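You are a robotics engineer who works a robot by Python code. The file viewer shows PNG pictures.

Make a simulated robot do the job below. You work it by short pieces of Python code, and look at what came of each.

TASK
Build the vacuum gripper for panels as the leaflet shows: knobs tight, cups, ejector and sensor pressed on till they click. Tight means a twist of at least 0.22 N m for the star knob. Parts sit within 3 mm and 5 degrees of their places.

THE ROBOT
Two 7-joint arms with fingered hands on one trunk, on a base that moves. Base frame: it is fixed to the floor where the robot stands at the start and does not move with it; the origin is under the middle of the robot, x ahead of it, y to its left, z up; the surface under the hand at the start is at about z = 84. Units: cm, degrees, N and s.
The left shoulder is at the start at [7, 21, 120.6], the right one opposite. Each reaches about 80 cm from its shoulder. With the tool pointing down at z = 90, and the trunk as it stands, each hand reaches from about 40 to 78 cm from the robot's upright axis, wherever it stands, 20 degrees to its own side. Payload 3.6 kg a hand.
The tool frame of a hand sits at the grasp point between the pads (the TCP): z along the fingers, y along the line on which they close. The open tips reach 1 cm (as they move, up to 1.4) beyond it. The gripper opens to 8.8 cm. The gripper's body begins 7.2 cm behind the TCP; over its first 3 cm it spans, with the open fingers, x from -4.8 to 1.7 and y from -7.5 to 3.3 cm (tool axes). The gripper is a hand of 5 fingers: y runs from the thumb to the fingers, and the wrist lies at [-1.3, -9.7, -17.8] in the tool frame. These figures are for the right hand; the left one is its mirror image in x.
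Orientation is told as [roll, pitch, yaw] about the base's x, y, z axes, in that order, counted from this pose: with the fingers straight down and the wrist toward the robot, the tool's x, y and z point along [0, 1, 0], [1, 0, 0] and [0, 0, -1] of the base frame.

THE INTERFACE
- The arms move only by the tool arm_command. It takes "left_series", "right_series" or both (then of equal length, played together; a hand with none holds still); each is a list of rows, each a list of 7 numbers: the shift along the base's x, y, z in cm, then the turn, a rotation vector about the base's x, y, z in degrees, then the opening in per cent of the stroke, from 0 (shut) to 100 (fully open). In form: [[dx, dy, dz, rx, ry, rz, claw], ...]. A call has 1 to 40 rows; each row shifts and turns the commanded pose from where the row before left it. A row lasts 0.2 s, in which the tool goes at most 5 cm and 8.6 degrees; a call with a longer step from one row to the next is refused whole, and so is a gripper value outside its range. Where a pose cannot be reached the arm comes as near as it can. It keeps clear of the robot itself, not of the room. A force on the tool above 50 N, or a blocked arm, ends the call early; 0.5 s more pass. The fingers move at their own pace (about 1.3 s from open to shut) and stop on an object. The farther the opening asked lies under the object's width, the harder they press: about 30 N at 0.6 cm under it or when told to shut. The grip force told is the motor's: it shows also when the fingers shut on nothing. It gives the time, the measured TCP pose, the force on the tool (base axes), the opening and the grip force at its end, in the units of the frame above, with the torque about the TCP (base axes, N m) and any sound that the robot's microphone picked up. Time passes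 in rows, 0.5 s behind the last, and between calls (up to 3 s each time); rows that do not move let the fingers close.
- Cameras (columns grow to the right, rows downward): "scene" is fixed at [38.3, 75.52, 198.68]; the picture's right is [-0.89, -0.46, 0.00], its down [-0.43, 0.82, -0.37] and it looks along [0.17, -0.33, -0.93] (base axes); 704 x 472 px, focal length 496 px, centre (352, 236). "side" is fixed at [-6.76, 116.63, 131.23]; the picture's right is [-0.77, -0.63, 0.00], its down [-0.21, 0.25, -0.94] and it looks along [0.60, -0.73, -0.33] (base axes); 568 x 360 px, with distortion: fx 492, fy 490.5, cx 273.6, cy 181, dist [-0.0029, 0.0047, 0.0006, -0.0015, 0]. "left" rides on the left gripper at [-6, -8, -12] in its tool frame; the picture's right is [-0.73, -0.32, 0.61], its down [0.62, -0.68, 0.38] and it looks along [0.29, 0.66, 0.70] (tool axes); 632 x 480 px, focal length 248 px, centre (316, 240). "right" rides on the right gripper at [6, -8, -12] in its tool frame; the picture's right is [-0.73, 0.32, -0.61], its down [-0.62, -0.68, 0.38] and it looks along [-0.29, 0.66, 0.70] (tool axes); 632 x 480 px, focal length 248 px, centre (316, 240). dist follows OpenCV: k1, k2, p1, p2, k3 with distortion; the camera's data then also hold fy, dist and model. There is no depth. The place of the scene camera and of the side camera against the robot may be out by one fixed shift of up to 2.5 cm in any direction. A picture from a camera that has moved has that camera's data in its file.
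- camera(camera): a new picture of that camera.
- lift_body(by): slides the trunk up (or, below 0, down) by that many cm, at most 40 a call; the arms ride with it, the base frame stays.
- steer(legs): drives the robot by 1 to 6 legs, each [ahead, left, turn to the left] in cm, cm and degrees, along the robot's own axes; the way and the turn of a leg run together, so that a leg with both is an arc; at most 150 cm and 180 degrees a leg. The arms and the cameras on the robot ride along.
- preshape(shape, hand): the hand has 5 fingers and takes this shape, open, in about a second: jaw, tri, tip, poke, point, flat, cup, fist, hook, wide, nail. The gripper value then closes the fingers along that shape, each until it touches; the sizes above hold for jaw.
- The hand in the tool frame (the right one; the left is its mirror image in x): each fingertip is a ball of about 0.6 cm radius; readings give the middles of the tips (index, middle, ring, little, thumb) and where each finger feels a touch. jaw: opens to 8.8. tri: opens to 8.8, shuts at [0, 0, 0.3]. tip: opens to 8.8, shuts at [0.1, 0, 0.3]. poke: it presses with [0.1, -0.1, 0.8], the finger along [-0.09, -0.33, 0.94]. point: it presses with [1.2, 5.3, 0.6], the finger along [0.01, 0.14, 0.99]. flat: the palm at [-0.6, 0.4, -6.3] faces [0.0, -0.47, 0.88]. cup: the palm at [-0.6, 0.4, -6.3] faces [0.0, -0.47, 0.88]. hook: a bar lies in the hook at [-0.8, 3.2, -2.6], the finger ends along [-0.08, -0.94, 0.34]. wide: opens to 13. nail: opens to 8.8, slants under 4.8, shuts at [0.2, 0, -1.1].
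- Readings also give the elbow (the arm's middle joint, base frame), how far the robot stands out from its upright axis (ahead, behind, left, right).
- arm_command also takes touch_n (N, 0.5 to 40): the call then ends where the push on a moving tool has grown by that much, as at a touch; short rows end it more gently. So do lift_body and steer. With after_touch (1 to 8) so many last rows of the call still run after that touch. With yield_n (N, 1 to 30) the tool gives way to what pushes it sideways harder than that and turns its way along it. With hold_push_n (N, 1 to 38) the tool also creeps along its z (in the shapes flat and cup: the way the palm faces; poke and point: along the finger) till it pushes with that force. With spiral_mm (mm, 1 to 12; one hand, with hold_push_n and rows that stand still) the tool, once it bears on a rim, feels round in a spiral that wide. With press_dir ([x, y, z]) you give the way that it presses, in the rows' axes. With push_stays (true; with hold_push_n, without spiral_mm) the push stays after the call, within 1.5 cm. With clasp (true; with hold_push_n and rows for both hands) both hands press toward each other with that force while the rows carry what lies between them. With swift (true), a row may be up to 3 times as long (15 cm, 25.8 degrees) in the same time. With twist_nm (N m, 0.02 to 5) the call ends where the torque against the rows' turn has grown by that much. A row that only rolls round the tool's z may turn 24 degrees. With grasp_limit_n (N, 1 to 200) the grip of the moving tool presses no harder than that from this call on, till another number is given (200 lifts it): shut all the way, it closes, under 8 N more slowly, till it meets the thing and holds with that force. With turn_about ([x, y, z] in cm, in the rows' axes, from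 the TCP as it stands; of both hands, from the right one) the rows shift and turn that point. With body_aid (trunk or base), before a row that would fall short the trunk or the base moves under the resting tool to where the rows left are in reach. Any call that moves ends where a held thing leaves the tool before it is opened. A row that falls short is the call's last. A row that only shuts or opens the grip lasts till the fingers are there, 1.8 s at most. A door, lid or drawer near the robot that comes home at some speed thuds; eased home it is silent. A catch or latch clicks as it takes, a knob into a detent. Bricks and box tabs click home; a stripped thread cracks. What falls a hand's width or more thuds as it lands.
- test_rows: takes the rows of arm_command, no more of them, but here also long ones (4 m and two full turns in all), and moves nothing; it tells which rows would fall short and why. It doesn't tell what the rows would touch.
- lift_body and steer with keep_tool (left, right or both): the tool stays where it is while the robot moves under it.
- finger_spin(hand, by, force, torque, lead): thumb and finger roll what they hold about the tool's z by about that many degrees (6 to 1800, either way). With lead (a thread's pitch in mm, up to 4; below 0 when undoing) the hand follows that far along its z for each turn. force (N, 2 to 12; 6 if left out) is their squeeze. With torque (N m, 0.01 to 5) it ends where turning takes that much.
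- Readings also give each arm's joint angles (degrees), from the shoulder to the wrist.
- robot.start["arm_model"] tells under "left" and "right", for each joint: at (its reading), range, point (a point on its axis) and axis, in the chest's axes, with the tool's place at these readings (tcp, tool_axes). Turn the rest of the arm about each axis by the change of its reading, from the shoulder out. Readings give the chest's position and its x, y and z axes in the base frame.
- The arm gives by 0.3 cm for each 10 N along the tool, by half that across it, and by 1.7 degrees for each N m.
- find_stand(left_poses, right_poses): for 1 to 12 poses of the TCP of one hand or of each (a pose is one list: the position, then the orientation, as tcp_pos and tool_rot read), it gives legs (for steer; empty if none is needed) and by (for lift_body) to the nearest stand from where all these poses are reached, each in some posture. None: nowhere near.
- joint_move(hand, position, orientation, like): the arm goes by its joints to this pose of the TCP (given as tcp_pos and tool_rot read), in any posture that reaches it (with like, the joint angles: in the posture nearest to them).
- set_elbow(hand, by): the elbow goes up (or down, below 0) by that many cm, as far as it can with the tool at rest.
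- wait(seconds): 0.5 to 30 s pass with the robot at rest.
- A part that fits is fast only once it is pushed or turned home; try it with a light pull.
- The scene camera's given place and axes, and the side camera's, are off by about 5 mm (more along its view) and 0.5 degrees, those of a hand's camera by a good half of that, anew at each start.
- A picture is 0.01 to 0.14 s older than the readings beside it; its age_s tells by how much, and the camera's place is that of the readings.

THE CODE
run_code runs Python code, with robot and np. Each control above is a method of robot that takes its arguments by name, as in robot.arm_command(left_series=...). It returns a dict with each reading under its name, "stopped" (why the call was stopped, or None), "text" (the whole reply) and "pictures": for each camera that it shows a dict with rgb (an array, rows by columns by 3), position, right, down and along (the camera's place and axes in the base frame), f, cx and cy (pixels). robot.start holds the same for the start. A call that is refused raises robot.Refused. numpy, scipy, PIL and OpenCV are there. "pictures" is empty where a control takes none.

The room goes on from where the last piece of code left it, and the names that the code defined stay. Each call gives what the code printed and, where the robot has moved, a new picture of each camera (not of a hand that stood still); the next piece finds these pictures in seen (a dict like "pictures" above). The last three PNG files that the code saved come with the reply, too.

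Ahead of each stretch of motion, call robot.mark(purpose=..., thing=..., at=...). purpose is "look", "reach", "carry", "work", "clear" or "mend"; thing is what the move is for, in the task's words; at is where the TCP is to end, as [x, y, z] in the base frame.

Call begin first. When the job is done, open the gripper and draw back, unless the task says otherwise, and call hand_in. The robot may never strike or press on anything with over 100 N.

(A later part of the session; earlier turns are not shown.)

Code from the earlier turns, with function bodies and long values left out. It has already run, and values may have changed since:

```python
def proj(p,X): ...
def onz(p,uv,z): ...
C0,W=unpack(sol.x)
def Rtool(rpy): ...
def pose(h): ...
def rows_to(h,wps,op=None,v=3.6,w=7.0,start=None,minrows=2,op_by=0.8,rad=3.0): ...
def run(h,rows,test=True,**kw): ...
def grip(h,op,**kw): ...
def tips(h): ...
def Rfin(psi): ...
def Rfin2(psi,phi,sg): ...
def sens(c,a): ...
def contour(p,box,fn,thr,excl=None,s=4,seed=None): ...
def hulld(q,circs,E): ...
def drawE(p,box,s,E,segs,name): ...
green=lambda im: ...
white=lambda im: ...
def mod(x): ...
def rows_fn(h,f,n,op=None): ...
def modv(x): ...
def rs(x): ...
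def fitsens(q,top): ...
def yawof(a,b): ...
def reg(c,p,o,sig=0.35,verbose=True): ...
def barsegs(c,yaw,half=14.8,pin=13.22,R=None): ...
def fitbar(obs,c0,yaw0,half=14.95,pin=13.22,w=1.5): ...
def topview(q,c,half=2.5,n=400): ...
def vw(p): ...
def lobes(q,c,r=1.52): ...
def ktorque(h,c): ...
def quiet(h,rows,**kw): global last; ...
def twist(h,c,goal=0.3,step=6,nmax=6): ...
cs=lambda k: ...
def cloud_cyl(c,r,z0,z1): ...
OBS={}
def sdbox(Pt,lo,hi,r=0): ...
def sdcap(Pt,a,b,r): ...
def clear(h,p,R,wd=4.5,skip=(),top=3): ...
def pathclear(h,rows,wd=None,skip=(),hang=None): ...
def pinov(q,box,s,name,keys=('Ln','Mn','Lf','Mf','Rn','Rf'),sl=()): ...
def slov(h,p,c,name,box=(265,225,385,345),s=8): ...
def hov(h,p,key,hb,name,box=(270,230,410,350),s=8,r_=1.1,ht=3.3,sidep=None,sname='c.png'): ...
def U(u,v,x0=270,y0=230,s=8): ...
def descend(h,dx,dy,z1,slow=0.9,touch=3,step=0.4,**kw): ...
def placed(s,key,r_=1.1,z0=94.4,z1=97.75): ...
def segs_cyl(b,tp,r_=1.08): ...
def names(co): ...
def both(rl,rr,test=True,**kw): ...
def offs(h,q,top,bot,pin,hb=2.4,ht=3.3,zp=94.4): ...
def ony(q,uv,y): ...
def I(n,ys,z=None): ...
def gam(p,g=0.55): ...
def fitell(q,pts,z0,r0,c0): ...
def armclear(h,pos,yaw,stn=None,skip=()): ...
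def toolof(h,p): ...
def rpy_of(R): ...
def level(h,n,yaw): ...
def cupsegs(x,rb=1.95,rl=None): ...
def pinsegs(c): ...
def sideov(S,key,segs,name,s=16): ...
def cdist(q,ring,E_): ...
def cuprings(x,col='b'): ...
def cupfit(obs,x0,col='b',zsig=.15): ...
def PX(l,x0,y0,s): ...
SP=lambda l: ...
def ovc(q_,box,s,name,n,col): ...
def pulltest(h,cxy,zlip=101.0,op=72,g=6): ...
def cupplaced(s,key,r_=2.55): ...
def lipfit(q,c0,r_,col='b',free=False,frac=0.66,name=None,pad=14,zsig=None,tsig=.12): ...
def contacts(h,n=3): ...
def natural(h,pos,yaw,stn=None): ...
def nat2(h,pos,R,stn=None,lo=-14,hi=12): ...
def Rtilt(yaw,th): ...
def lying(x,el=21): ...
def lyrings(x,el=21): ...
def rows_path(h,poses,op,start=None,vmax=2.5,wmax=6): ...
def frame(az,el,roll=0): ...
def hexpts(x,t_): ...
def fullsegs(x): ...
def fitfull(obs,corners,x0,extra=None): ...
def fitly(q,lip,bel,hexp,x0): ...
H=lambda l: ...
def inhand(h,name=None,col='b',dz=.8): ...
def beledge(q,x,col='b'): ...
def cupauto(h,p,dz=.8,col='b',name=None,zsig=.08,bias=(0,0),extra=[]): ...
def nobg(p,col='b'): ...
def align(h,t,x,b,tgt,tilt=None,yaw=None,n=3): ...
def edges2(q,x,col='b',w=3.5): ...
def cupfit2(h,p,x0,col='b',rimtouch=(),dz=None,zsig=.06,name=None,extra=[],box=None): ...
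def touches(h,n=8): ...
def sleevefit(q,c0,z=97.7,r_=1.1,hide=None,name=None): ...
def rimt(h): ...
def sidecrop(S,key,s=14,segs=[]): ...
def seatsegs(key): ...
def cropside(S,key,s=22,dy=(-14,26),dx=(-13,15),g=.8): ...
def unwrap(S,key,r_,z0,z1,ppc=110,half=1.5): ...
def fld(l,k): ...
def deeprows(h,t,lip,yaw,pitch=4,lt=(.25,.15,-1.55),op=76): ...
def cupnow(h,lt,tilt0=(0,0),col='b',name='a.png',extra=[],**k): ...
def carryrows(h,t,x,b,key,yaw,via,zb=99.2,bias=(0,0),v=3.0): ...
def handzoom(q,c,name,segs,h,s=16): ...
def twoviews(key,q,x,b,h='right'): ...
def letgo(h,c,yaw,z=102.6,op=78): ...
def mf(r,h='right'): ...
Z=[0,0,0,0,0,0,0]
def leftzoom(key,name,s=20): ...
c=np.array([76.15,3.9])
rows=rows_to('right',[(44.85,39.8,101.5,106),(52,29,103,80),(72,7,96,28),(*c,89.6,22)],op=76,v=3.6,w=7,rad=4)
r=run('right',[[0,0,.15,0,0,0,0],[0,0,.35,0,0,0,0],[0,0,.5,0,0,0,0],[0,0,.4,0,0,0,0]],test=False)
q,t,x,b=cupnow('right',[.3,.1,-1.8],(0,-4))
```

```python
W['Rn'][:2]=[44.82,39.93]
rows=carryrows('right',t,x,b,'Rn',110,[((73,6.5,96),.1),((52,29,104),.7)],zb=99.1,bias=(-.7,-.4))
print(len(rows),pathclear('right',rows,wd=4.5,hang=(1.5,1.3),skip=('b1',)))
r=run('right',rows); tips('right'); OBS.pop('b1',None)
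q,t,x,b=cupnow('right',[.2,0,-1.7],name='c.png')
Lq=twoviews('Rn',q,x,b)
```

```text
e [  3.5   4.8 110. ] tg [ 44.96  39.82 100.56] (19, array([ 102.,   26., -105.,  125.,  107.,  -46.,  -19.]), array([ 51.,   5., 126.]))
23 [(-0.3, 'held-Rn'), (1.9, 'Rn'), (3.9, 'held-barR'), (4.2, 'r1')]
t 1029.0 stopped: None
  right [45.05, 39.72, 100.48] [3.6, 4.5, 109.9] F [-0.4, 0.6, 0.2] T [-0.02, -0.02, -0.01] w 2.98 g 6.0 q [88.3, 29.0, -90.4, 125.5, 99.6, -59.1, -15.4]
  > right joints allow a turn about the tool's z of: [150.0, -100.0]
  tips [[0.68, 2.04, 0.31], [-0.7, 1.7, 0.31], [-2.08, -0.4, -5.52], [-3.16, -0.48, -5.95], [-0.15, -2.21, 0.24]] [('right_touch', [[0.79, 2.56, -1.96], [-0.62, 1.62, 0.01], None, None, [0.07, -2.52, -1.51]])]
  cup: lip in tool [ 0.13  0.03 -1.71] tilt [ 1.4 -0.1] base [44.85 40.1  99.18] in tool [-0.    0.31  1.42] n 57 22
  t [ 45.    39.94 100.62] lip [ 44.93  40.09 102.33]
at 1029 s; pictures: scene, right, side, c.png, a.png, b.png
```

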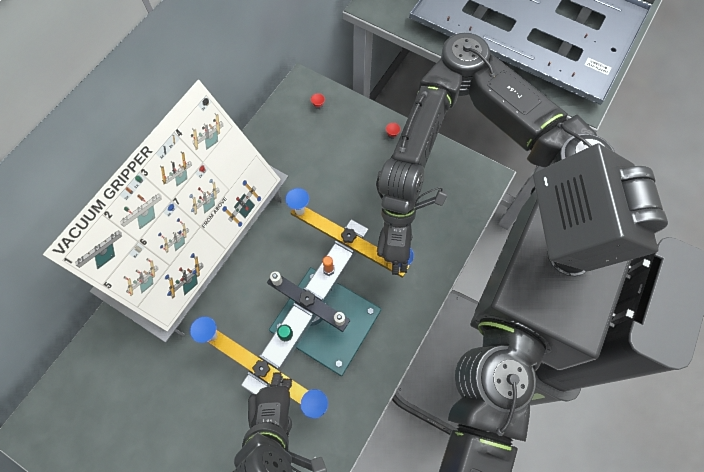

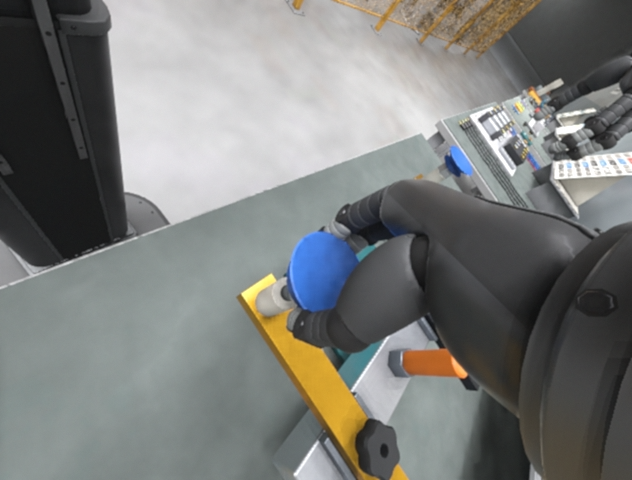

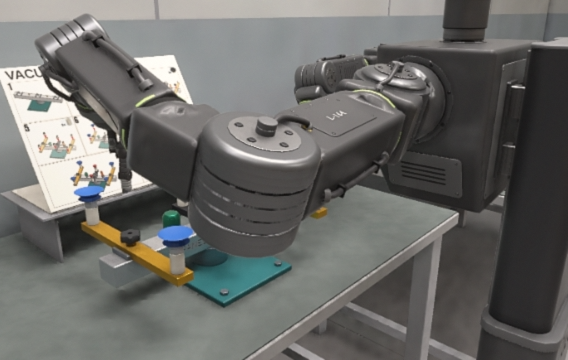

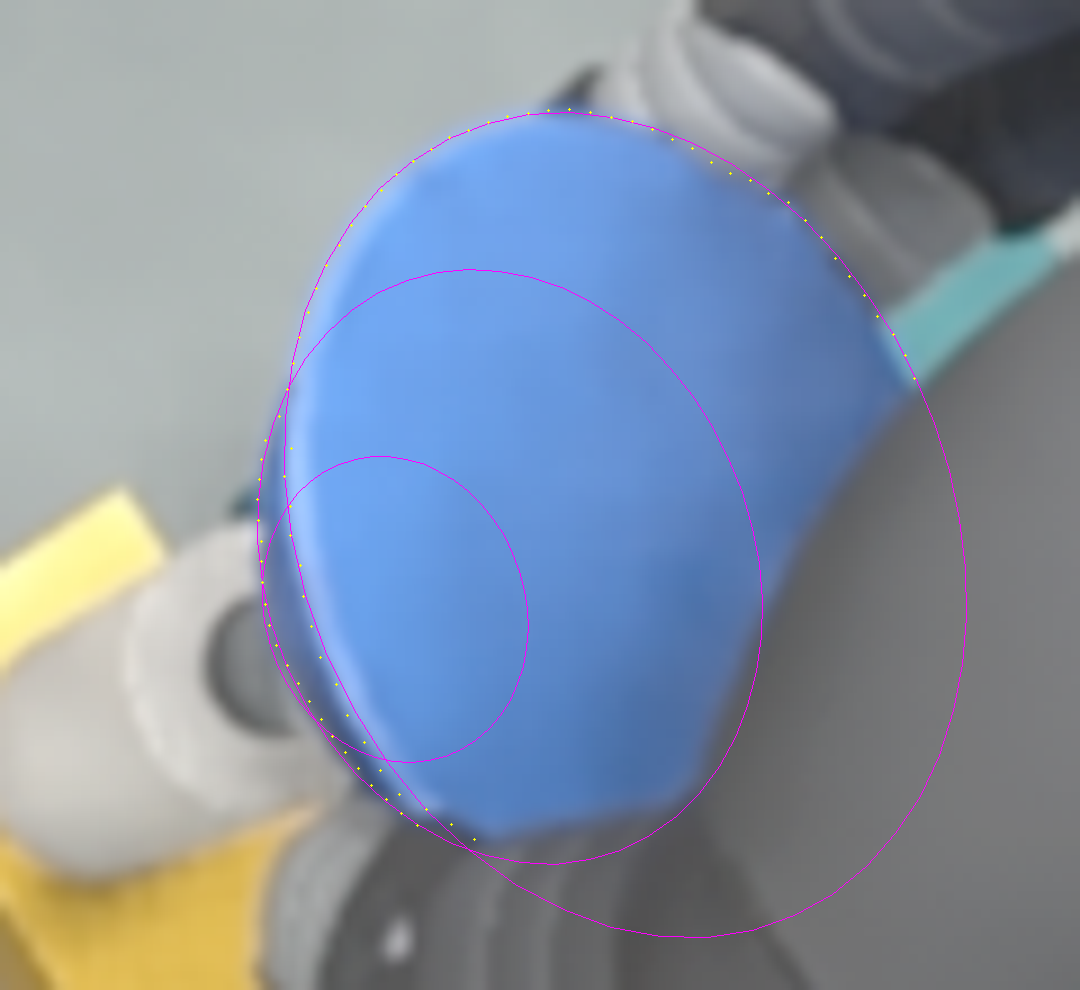

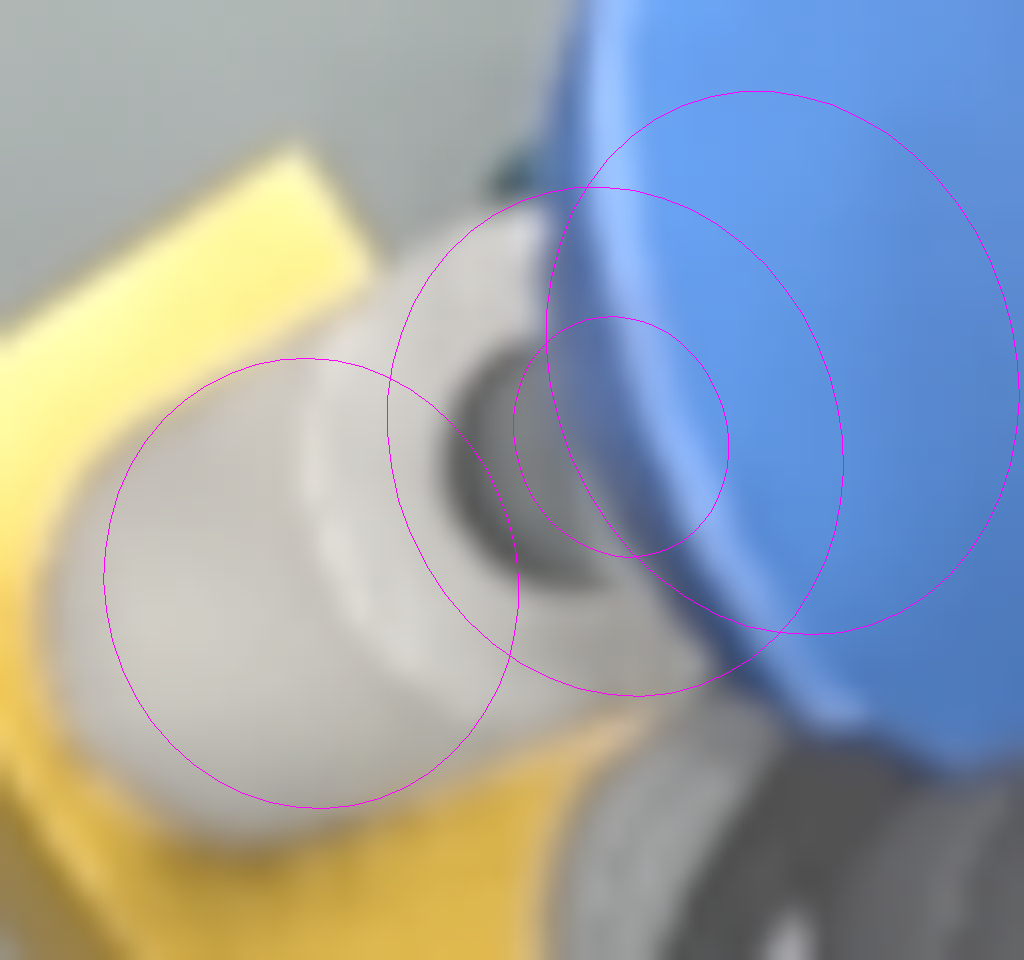

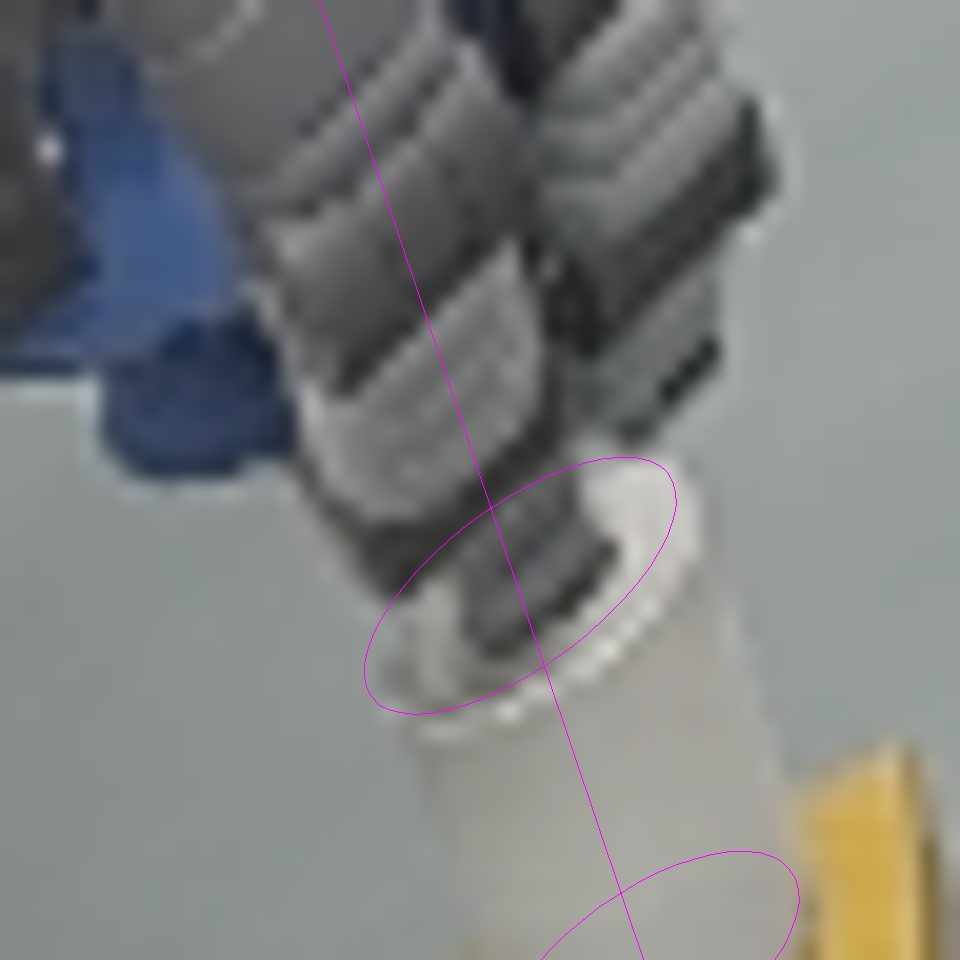

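```python
u0=np.ravel(proj(q,np.r_[b[:2],97.7])); pin=onz(q,u0+np.array([-76,32])/16,97.76); print(pin,b)
rows=align('right',t,x,b,np.r_[pin[:2],98.8],tilt=(.9,.3),n=3)
r=run('right',rows,touch_n=4); tips('right')
q,t,x,b=cupnow('right',[.2,0,-1.7],name=None)
Lq=twoviews('Rn',q,x,b)
```

```text
[44.72 39.69 97.76] [44.85 40.1  99.18]
  shift [-0.15 -0.42 -0.38] turn [ 0.3 -0.9  0. ]
t 1030.0 stopped: None
  right [44.98, 39.54, 100.24] [2.8, 4.4, 109.9] F [0.0, -1.2, 0.3] T [0.0, 0.01, -0.01] w 3.02 g 6.0 q [87.9, 30.0, -90.8, 126.6, 98.3, -58.6, -15.3]
  > right joints allow a turn about the tool's z of: [150.0, -110.0]
  tips [[0.68, 2.04, 0.31], [-0.7, 1.7, 0.31], [-2.08, -0.4, -5.52], [-3.16, -0.48, -5.95], [-0.05, -2.18, 0.21]] [('right_touch', [[0.79, 2.61, -1.8], [-0.57, 1.63, -0.04], None, None, [0.07, -2.55, -1.53]])]
  cup: lip in tool [ 0.14  0.06 -1.67] tilt [ 0.8 -0.5] base [44.71 39.85 98.79] in tool [-0.    0.35  1.46] n 57 20
  t [ 44.86  39.65 100.27] lip [ 44.75  39.82 101.94]
at 1030 s; pictures: scene, right, side, a.png, b.png
```

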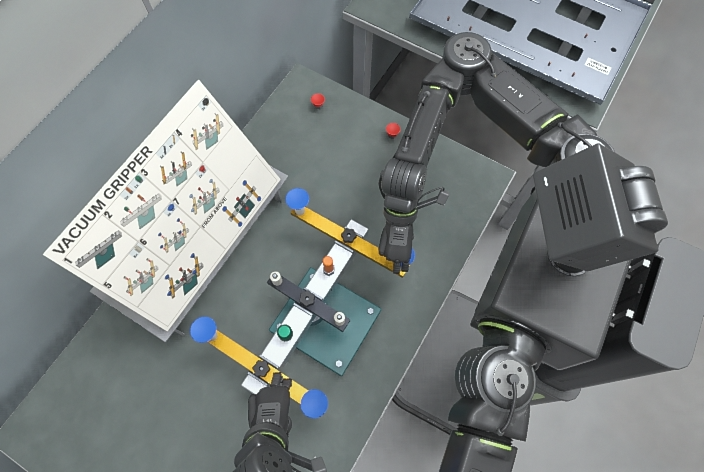

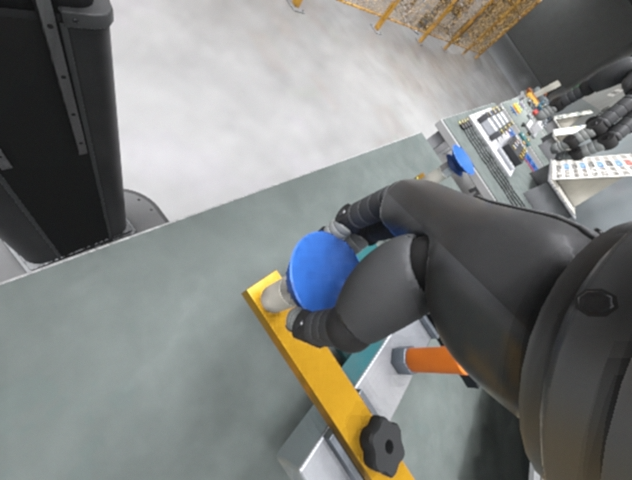

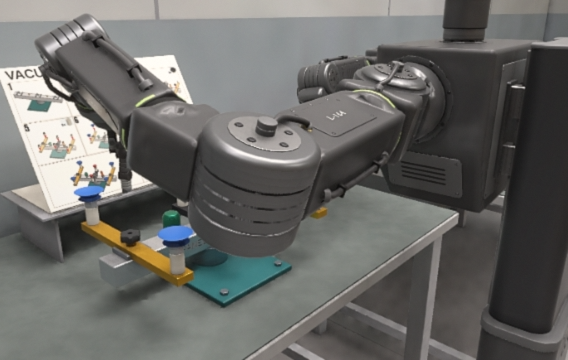

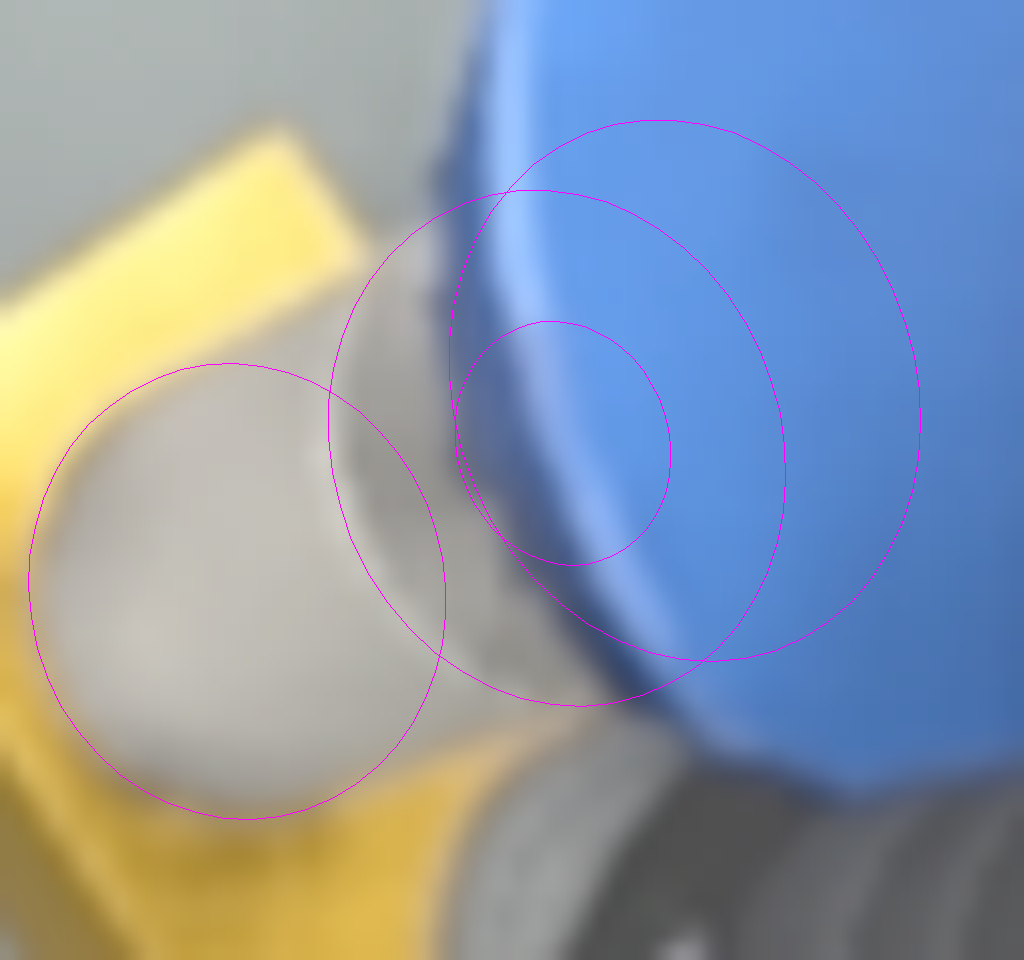

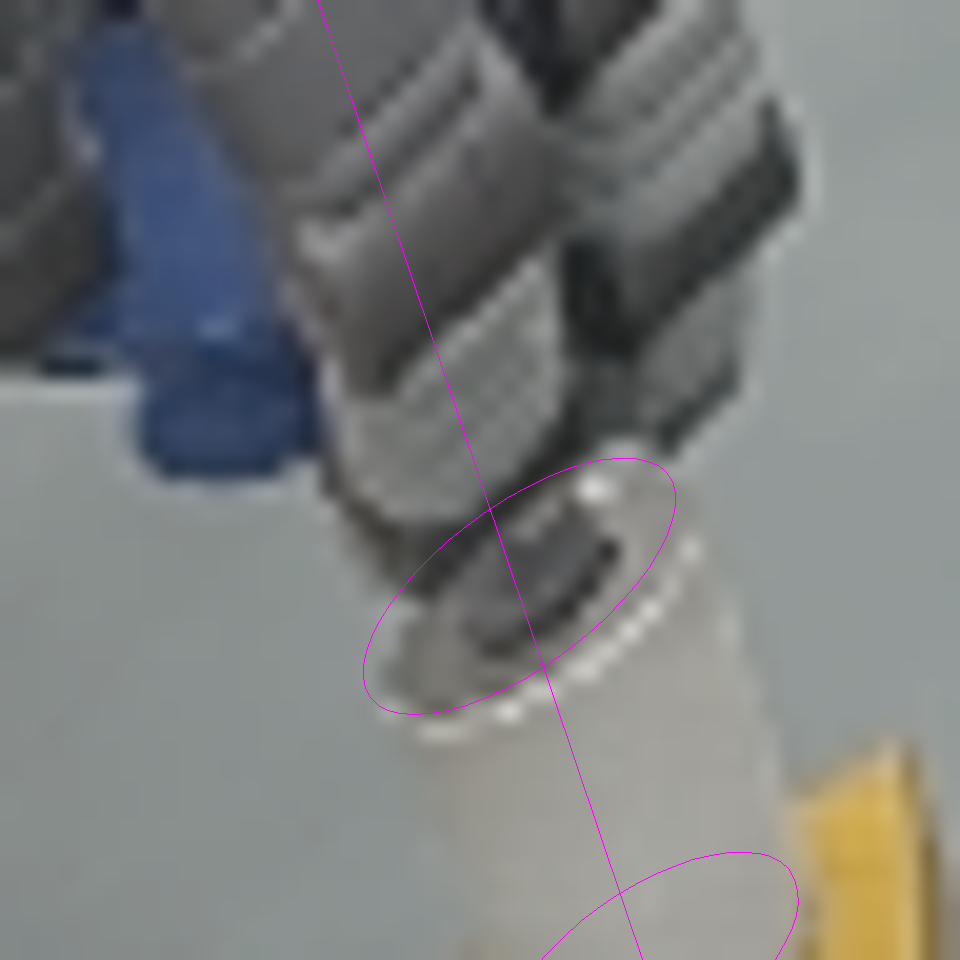

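```python
rows=[[-.02,-.03,-.12,0,0,0,0]]+[[0,0,-.13,0,0,0,0]]*5+[Z]*3
r=run('right',rows,touch_n=5); tips('right'); mf(r)
q,t,x,b=cupnow('right',[.2,0,-1.7],name=None)
Lq=twoviews('Rn',q,x,b)
```

```text
t 1031.9 stopped: None
  right [44.81, 39.45, 99.48] [2.8, 4.4, 109.9] F [0.9, 2.3, 0.6] T [0.02, -0.05, -0.01] w 3.02 g 6.7 q [87.0, 30.1, -91.6, 126.8, 96.9, -58.0, -15.4]
  > right joints allow a turn about the tool's z of: [150.0, -110.0]
  tips [[0.68, 2.04, 0.31], [-0.83, 1.66, 0.27], [-2.08, -0.4, -5.52], [-3.16, -0.48, -5.95], [-0.05, -2.18, 0.21]] [('right_touch', [[0.78, 2.62, -1.88], [-0.58, 1.49, 0.21], None, None, [0.01, -2.39, -1.51]])]
    ['right_mean force: [1.2, 1.98, 0.6]']
  cup: lip in tool [ 0.16  0.06 -1.71] tilt [-0.9 -1.7] base [44.83 39.88 98.01] in tool [-0.08  0.38  1.41] n 57 17
  t [44.92 39.63 99.45] lip [ 44.78  39.79 101.16]
at 1032 s; pictures: scene, right, side, a.png, b.png
```

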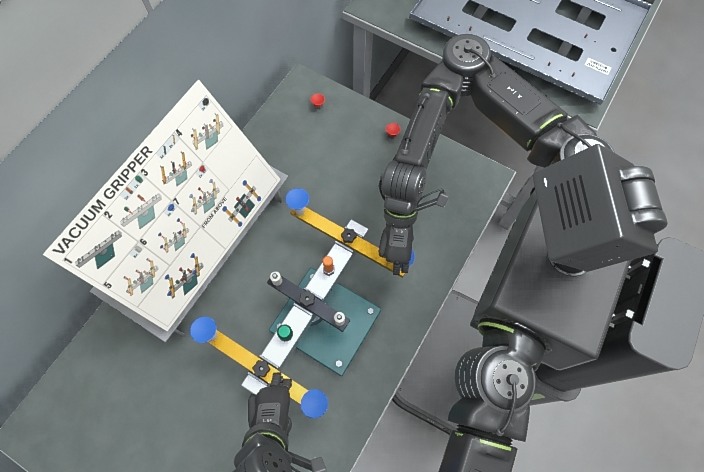

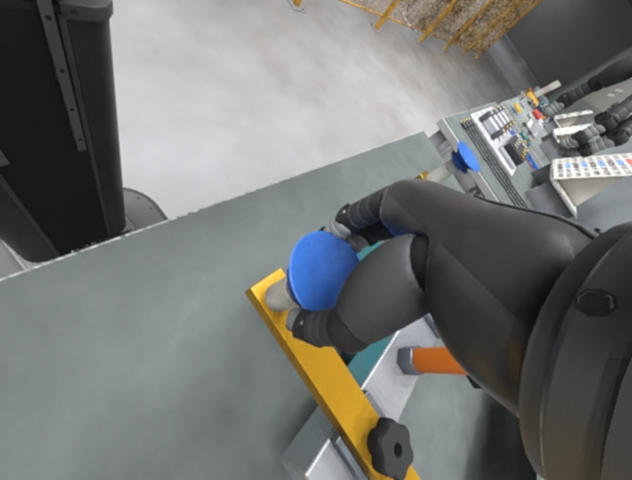

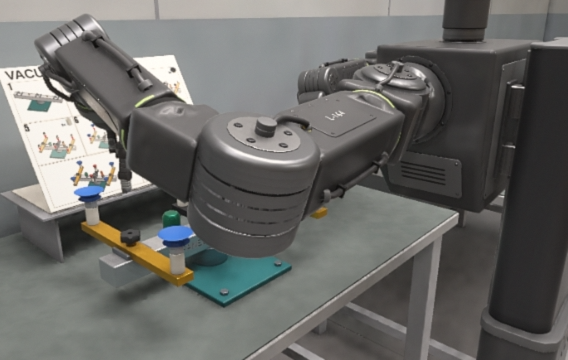

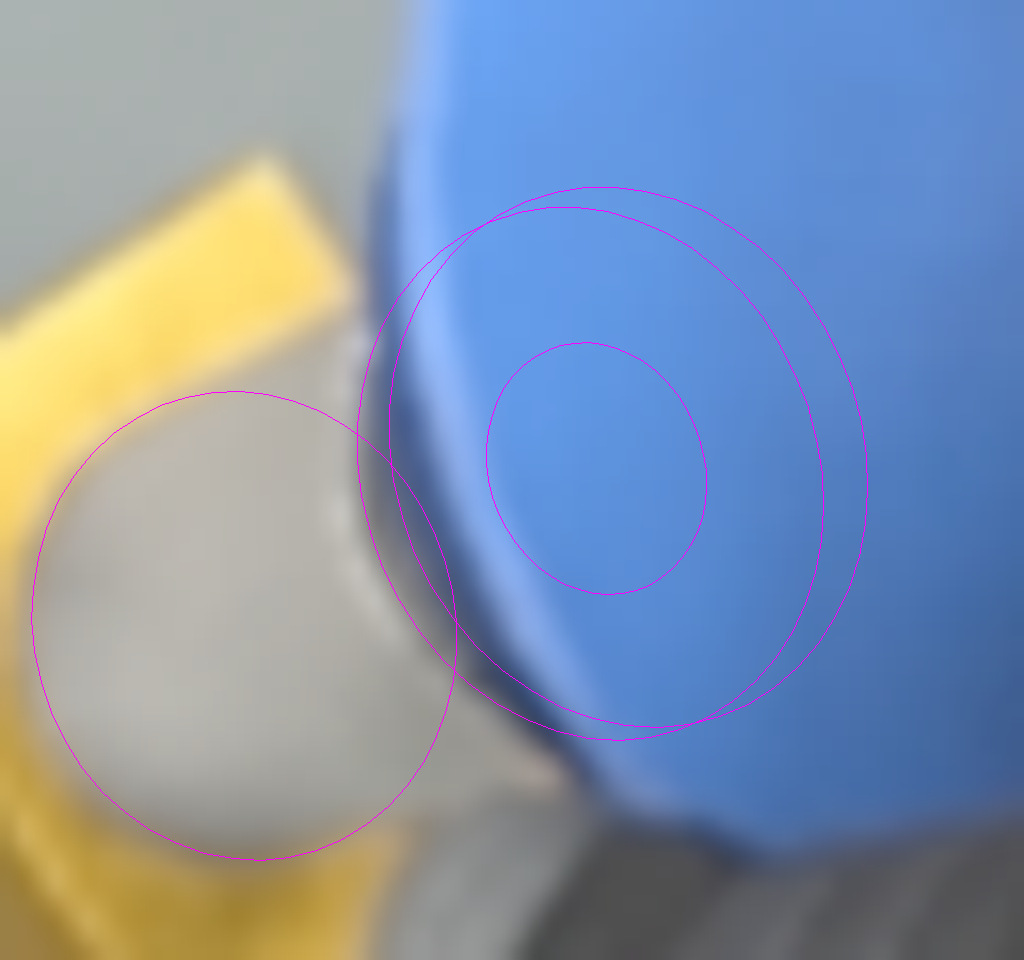

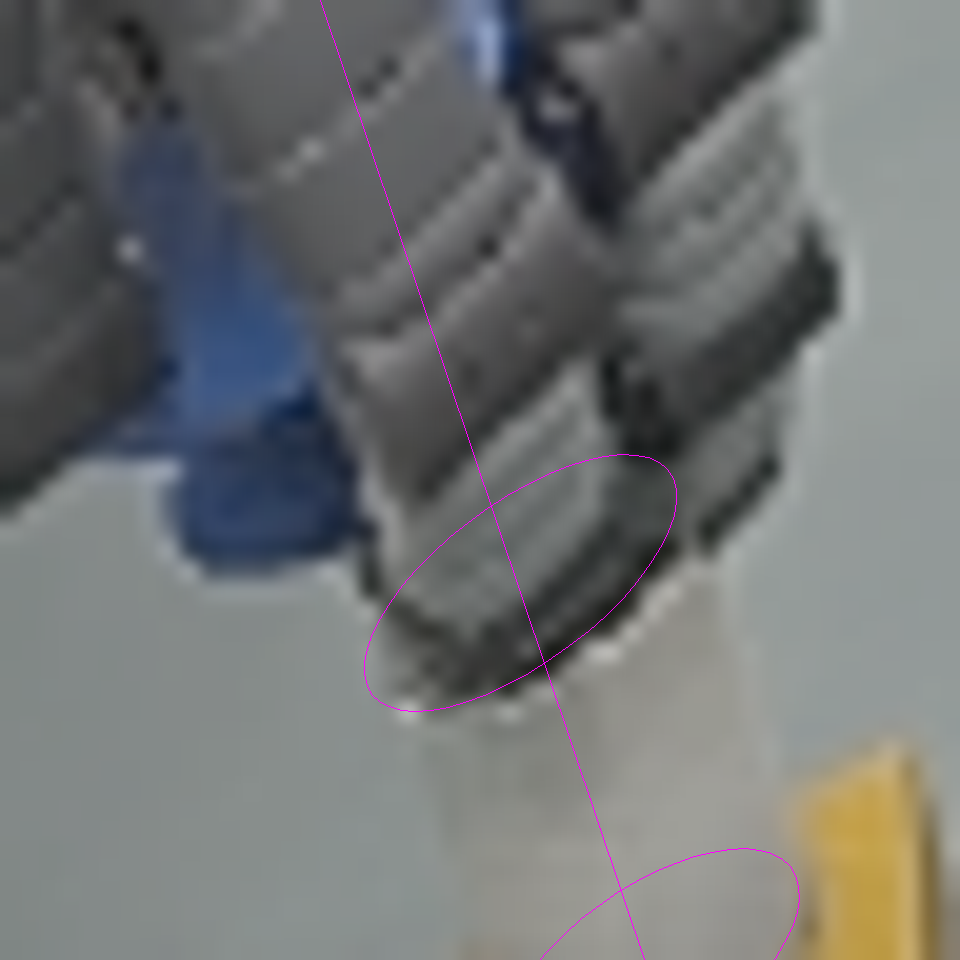

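```python
r=letgo('right',[44.8,39.8],110)
q,t,x,b=cupnow('right',[0,0,1.7],name=None,dz=-1.7,zsig=.2)
LqB=leftzoom('Rn','a.png')
robot.mark(purpose='work',thing='blue cup',at=[44.8,39.8,101.7])
r=grip('right',0,grasp_limit_n=12)
d=np.clip(x[:2]-t[:2],-.25,.25)
rows=[[float(d[0])*.6,float(d[1])*.6,-.25,0,0,0,0],[0,0,-.25,0,0,0,0]]+[[0,0,-.12,0,0,0,0]]*14
r=run('right',rows,touch_n=14); tips('right')
LqC=leftzoom('Rn','b.png')
```

```text
t 1035.1 stopped: None
  right [44.83, 39.42, 99.56] [2.8, 4.4, 109.9] F [0.6, -1.3, 0.3] T [-0.02, 0.01, 0.02] w 6.8 g 0.0 q [87.0, 30.1, -91.6, 126.8, 96.9, -58.0, -15.4]
  > right joints allow a turn about the tool's z of: [150.0, -110.0]
t 1037.0 stopped: None
  right [44.88, 39.78, 102.51] [-0.1, 0.4, 110.2] F [-0.4, -0.1, 0.6] T [-0.02, 0.03, 0.01] w 6.8 g 0.0 q [88.3, 32.4, -88.3, 128.9, 99.1, -56.0, -16.8]
  > right joints allow a turn about the tool's z of: [50.0, -120.0]
  cup: lip in tool [ 0.16 -0.05  1.42] tilt [-0.8 -1.9] base [44.82 39.98 97.95] in tool [0.08 0.05 4.57] n 96 11
  t [ 44.91  39.99 102.52] lip [ 44.78  39.87 101.1 ]
t 1040.0 stopped: None
  right [44.89, 39.77, 102.51] [0.0, 0.4, 110.2] F [-0.3, -0.3, 1.0] T [0.01, -0.03, 0.0] w 0.02 g 11.8 q [88.3, 32.4, -88.3, 128.9, 99.2, -56.0, -16.8]
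  > right joints allow a turn about the tool's z of: [50.0, -120.0]
t 1042.6 stopped: stopped in row 10 (right hand): the force on the tool changed by as much as was asked; the commanded pose now lies on the row's line, as far along as the tool got
  right [44.7, 39.75, 101.76] [0.1, 0.0, 110.2] F [0.1, -0.4, 1.9] T [0.0, 0.01, -0.02] w 0.02 g 12.0 q [87.3, 32.5, -88.8, 129.0, 98.1, -55.5, -16.8]
  > right joints allow a turn about the tool's z of: [50.0, -130.0]
  > heard: snap
  > stopped in row 10 (right hand): the force on the tool changed by as much as was asked; the commanded pose now lies on the row's line, as far along as the tool got
  tips [[0.75, 0.1, 0.31], [-0.91, 0.01, 0.16], [-2.2, -0.36, -5.53], [-3.07, -0.34, -5.83], [-0.05, -0.13, 0.06]] []
at 1043 s; pictures: scene, right, side, a.png, b.png
```

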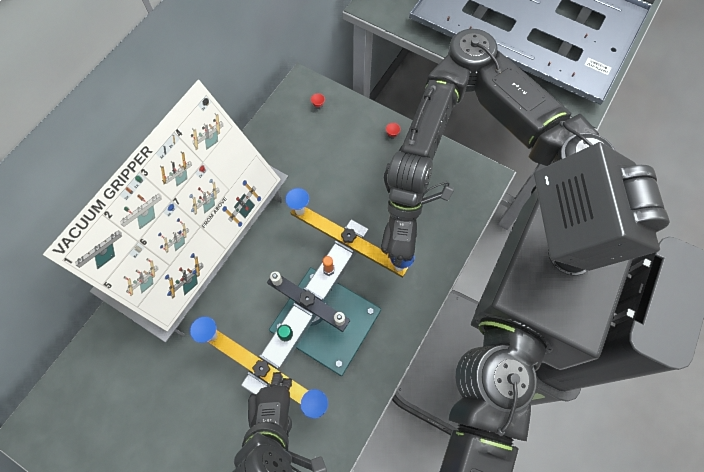

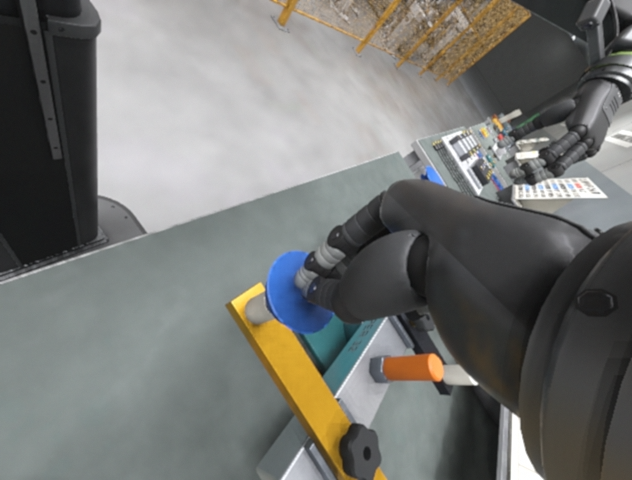

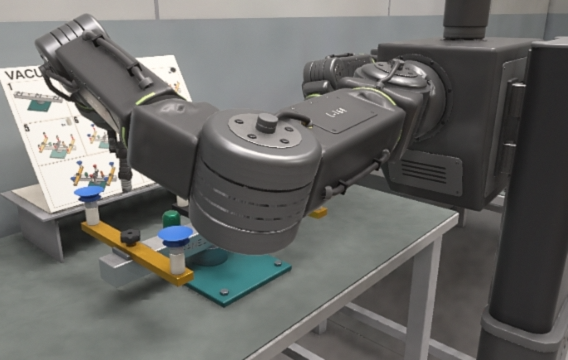

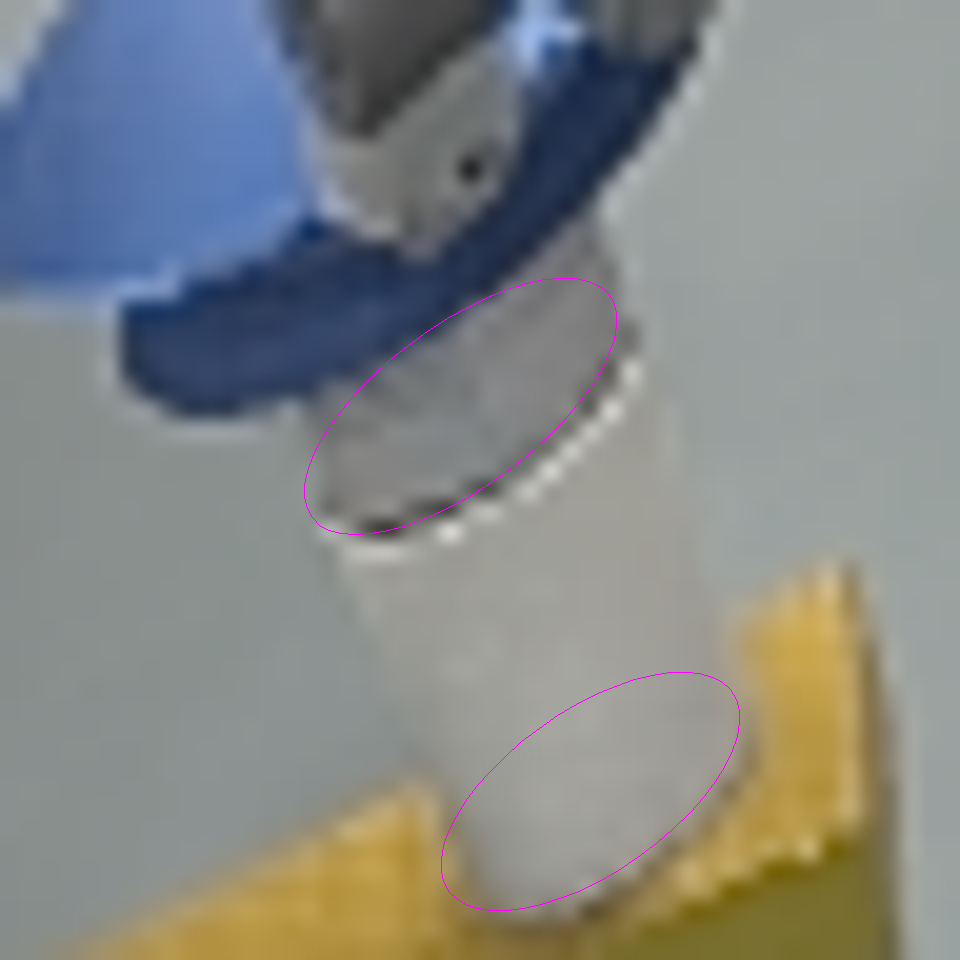

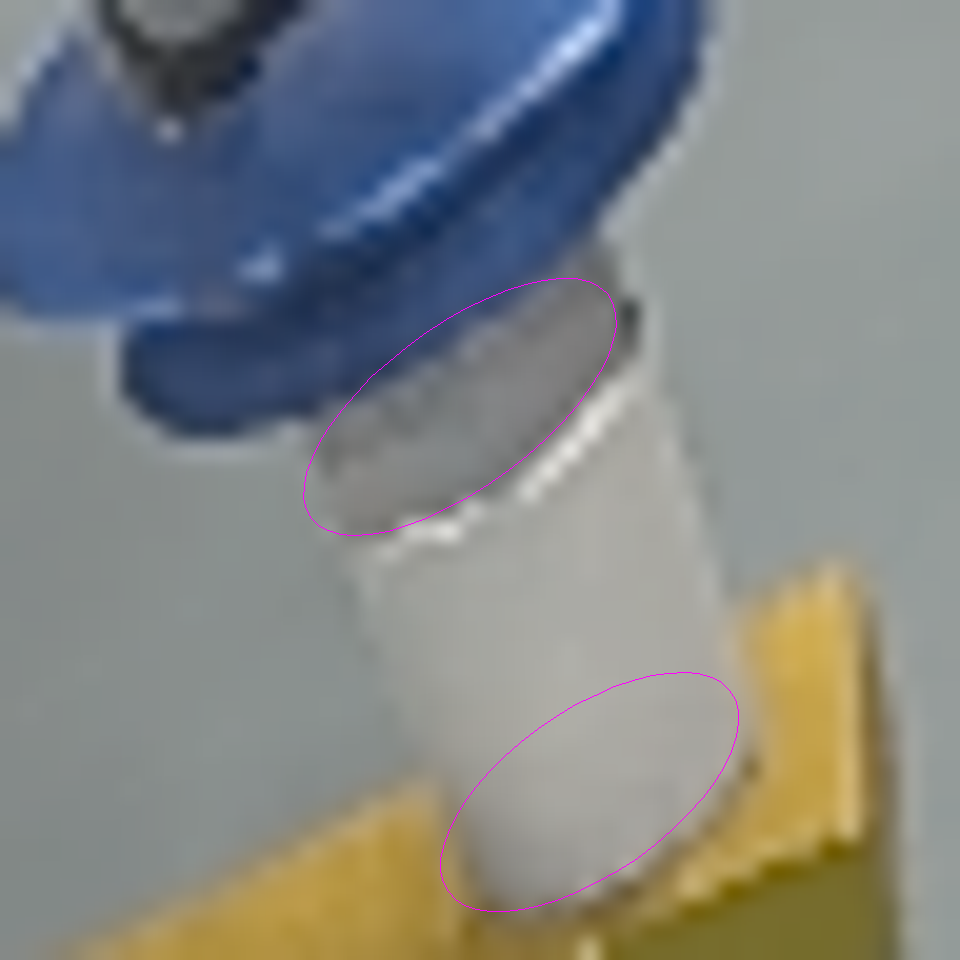

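```python
robot.mark(purpose='work',thing='blue cup',at=[44.78,39.8,100.4])
r=pulltest('right',[44.76,39.8],zlip=100.9,op=72,g=6)
for y in (-40,-55,-70,-85): print('L at Rf',y,nat2('left',[71.15,38.33,99.3],Rtool([0,6,y])),' L at Ln',y+20,nat2('left',[46.7,74,99.3],Rtool([0,6,y+20])))
for y in (90,105,120,135): print('R at Ln',y,nat2('right',[46.7,74,99.3],Rtool([0,5,y])),natural('right',[46.7,74,104],y))
```

```text
t 1046.0 stopped: None
  right [44.78, 39.83, 100.29] [0.0, 0.1, 110.2] F [-0.3, -0.4, -0.3] T [0.02, 0.03, -0.03] w 6.45 g 0.0 q [85.6, 32.6, -90.1, 128.8, 95.7, -54.7, -17.3]
  > right joints allow a turn about the tool's z of: [50.0, -140.0]
t 1047.7 stopped: None
  right [44.88, 39.82, 100.33] [0.0, 0.2, 110.2] F [0.6, 0.8, 0.7] T [0.05, 0.0, -0.02] w 4.05 g 6.2 q [85.6, 32.7, -90.2, 128.9, 95.7, -54.7, -17.3]
  > right joints allow a turn about the tool's z of: [50.0, -140.0]
  tips [[0.71, 2.5, 0.33], [-0.67, 2.59, 0.41], [-2.07, -0.62, -4.67], [-2.96, -0.66, -5.26], [0.02, -2.75, 0.26]] [('right_touch', [[0.73, 2.26, -0.06], [-0.66, 2.17, 0.3], None, None, [-0.03, -2.47, -0.51]])]
t 1049.1 stopped: stopped in row 4 (right hand): the force on the tool changed by as much as was asked; the commanded pose now lies on the row's line, as far along as the tool got
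  right [44.86, 39.86, 100.31] [0.0, 0.1, 110.2] F [0.8, -0.6, -0.3] T [0.01, 0.0, 0.02] w 3.93 g 6.2 q [85.5, 32.6, -90.1, 129.0, 95.5, -54.7, -17.1]
  > right joints allow a turn about the tool's z of: [50.0, -140.0]
  > stopped in row 4 (right hand): the force on the tool changed by as much as was asked; the commanded pose now lies on the row's line, as far along as the tool got
rose -0.02
  tips [[0.77, 2.65, 0.36], [-0.72, 2.43, 0.27], [-2.1, -0.53, -5.35], [-3.05, -0.6, -5.79], [0.02, -2.75, 0.26]] [('right_touch', [[0.67, 2.31, -0.06], [-0.64, 2.11, 0.16], None, None, [0.04, -2.51, -0.57]])]
L at Rf -40 (32, array([  99.,   26., -108.,   92.,   82.,  -48.,   31.]), array([ 51.,  69., 125.]))  L at Ln -20 (6, array([ 128.,  121., -121.,  138.,   79.,  -74.,    1.]), array([ 12.,  85., 111.]))
L at Rf -55 (34, array([  98.,   26., -107.,   88.,   95.,  -46.,    6.]), array([ 51.,  69., 124.]))  L at Ln -35 (10, array([ 117.,  117., -115.,  134.,   90.,  -68.,  -17.]), array([ 13.,  86., 114.]))
L at Rf -70 (33, array([ 102.,   24., -113.,   82.,  115.,  -44.,  -22.]), array([ 51.,  67., 126.]))  L at Ln -50 (14, array([ 105.,  112., -107.,  129.,  102.,  -65.,  -35.]), array([ 14.,  87., 118.]))
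L at Rf -85 (30, array([ 100.,   21., -112.,   76.,  126.,  -51.,  -45.]), array([ 51.,  66., 125.]))  L at Ln -65 (19, array([ 65., 108., -76., 125., 117., -58., -57.]), array([ 17.,  88., 124.]))
R at Ln 90 None None
R at Ln 105 None None
R at Ln 120 None None
R at Ln 135 None None
at 1049 s; pictures: scene, right, side
```

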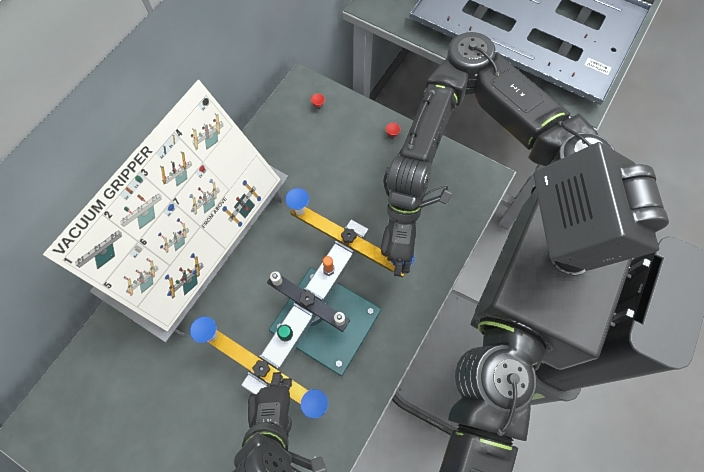

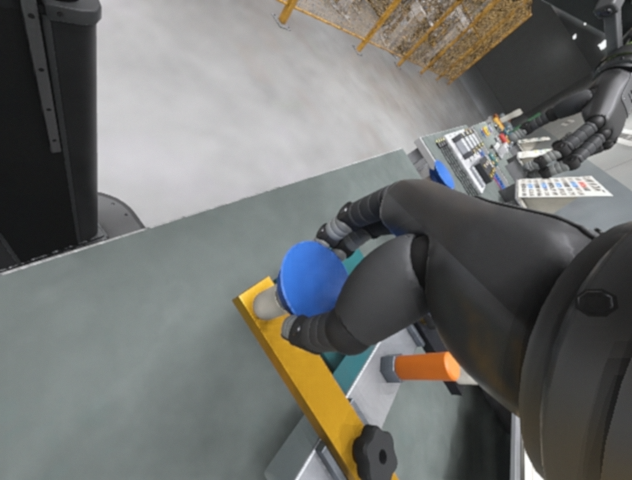

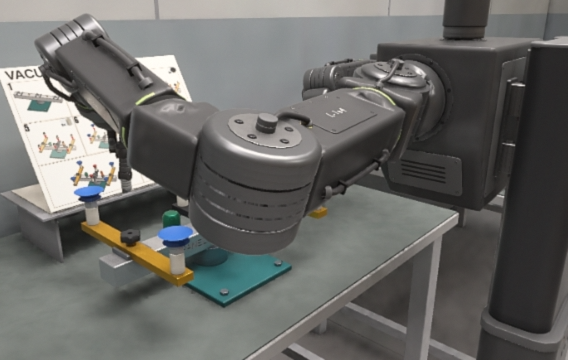

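```python
cupplaced('b1','Rn')
robot.mark(purpose='clear',thing='blue cup',at=[44.8,39.85,104])
r=run('right',[[0,0,-.05,0,0,0,50],[0,0,0,0,0,0,62],[0,0,0,0,0,0,76],[0,0,0,0,0,0,76]],test=False)
c=np.array([71.1,38.3])
rows=rows_to('right',[(44.9,39.85,105,108),(68,38.3,106,52),(*c,103.2,47)],op=76,v=3.2,rad=3)
print(pathclear('right',rows,skip=('Rn',)))
robot.mark(purpose='mend',thing='blue cup',at=[71.1,38.2,99.3])
r=run('right',rows)
q,t,x,b=cupnow('right',[0,0,2.3],name='a.png',dz=100.9-pose('right')[0][2],zsig=.02)
```

```text
t 1051.1 stopped: None
  right [44.87, 39.83, 100.29] [0.0, 0.1, 110.2] F [0.0, 0.7, 0.3] T [-0.05, -0.02, 0.02] w 6.64 g 0.1 q [85.5, 32.6, -90.1, 128.9, 95.6, -54.7, -17.3]
  > right joints allow a turn about the tool's z of: [50.0, -140.0]
[(1.7, 'Rf'), (5.6, 'ej'), (5.7, 'barR'), (7.4, 'leaflet')]
t 1054.4 stopped: None
  right [70.87, 38.34, 103.18] [-0.1, 0.1, 46.7] F [0.4, -1.2, -0.1] T [-0.02, -0.01, 0.01] w 6.64 g 0.0 q [91.9, 26.6, -91.3, 93.3, 77.1, -55.0, 24.5]
  > right joints allow a turn about the tool's z of: [110.0, -70.0]
  cup: lip in tool [-0.01 -0.01  2.28] tilt [-1.5 -1. ] base [71.11 38.37 97.74] in tool [-0.04  0.09  5.42] n 94 7
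  t [ 71.04  38.33 103.16] lip [ 71.03  38.32 100.89]
at 1054 s; pictures: scene, right, side, a.png
```

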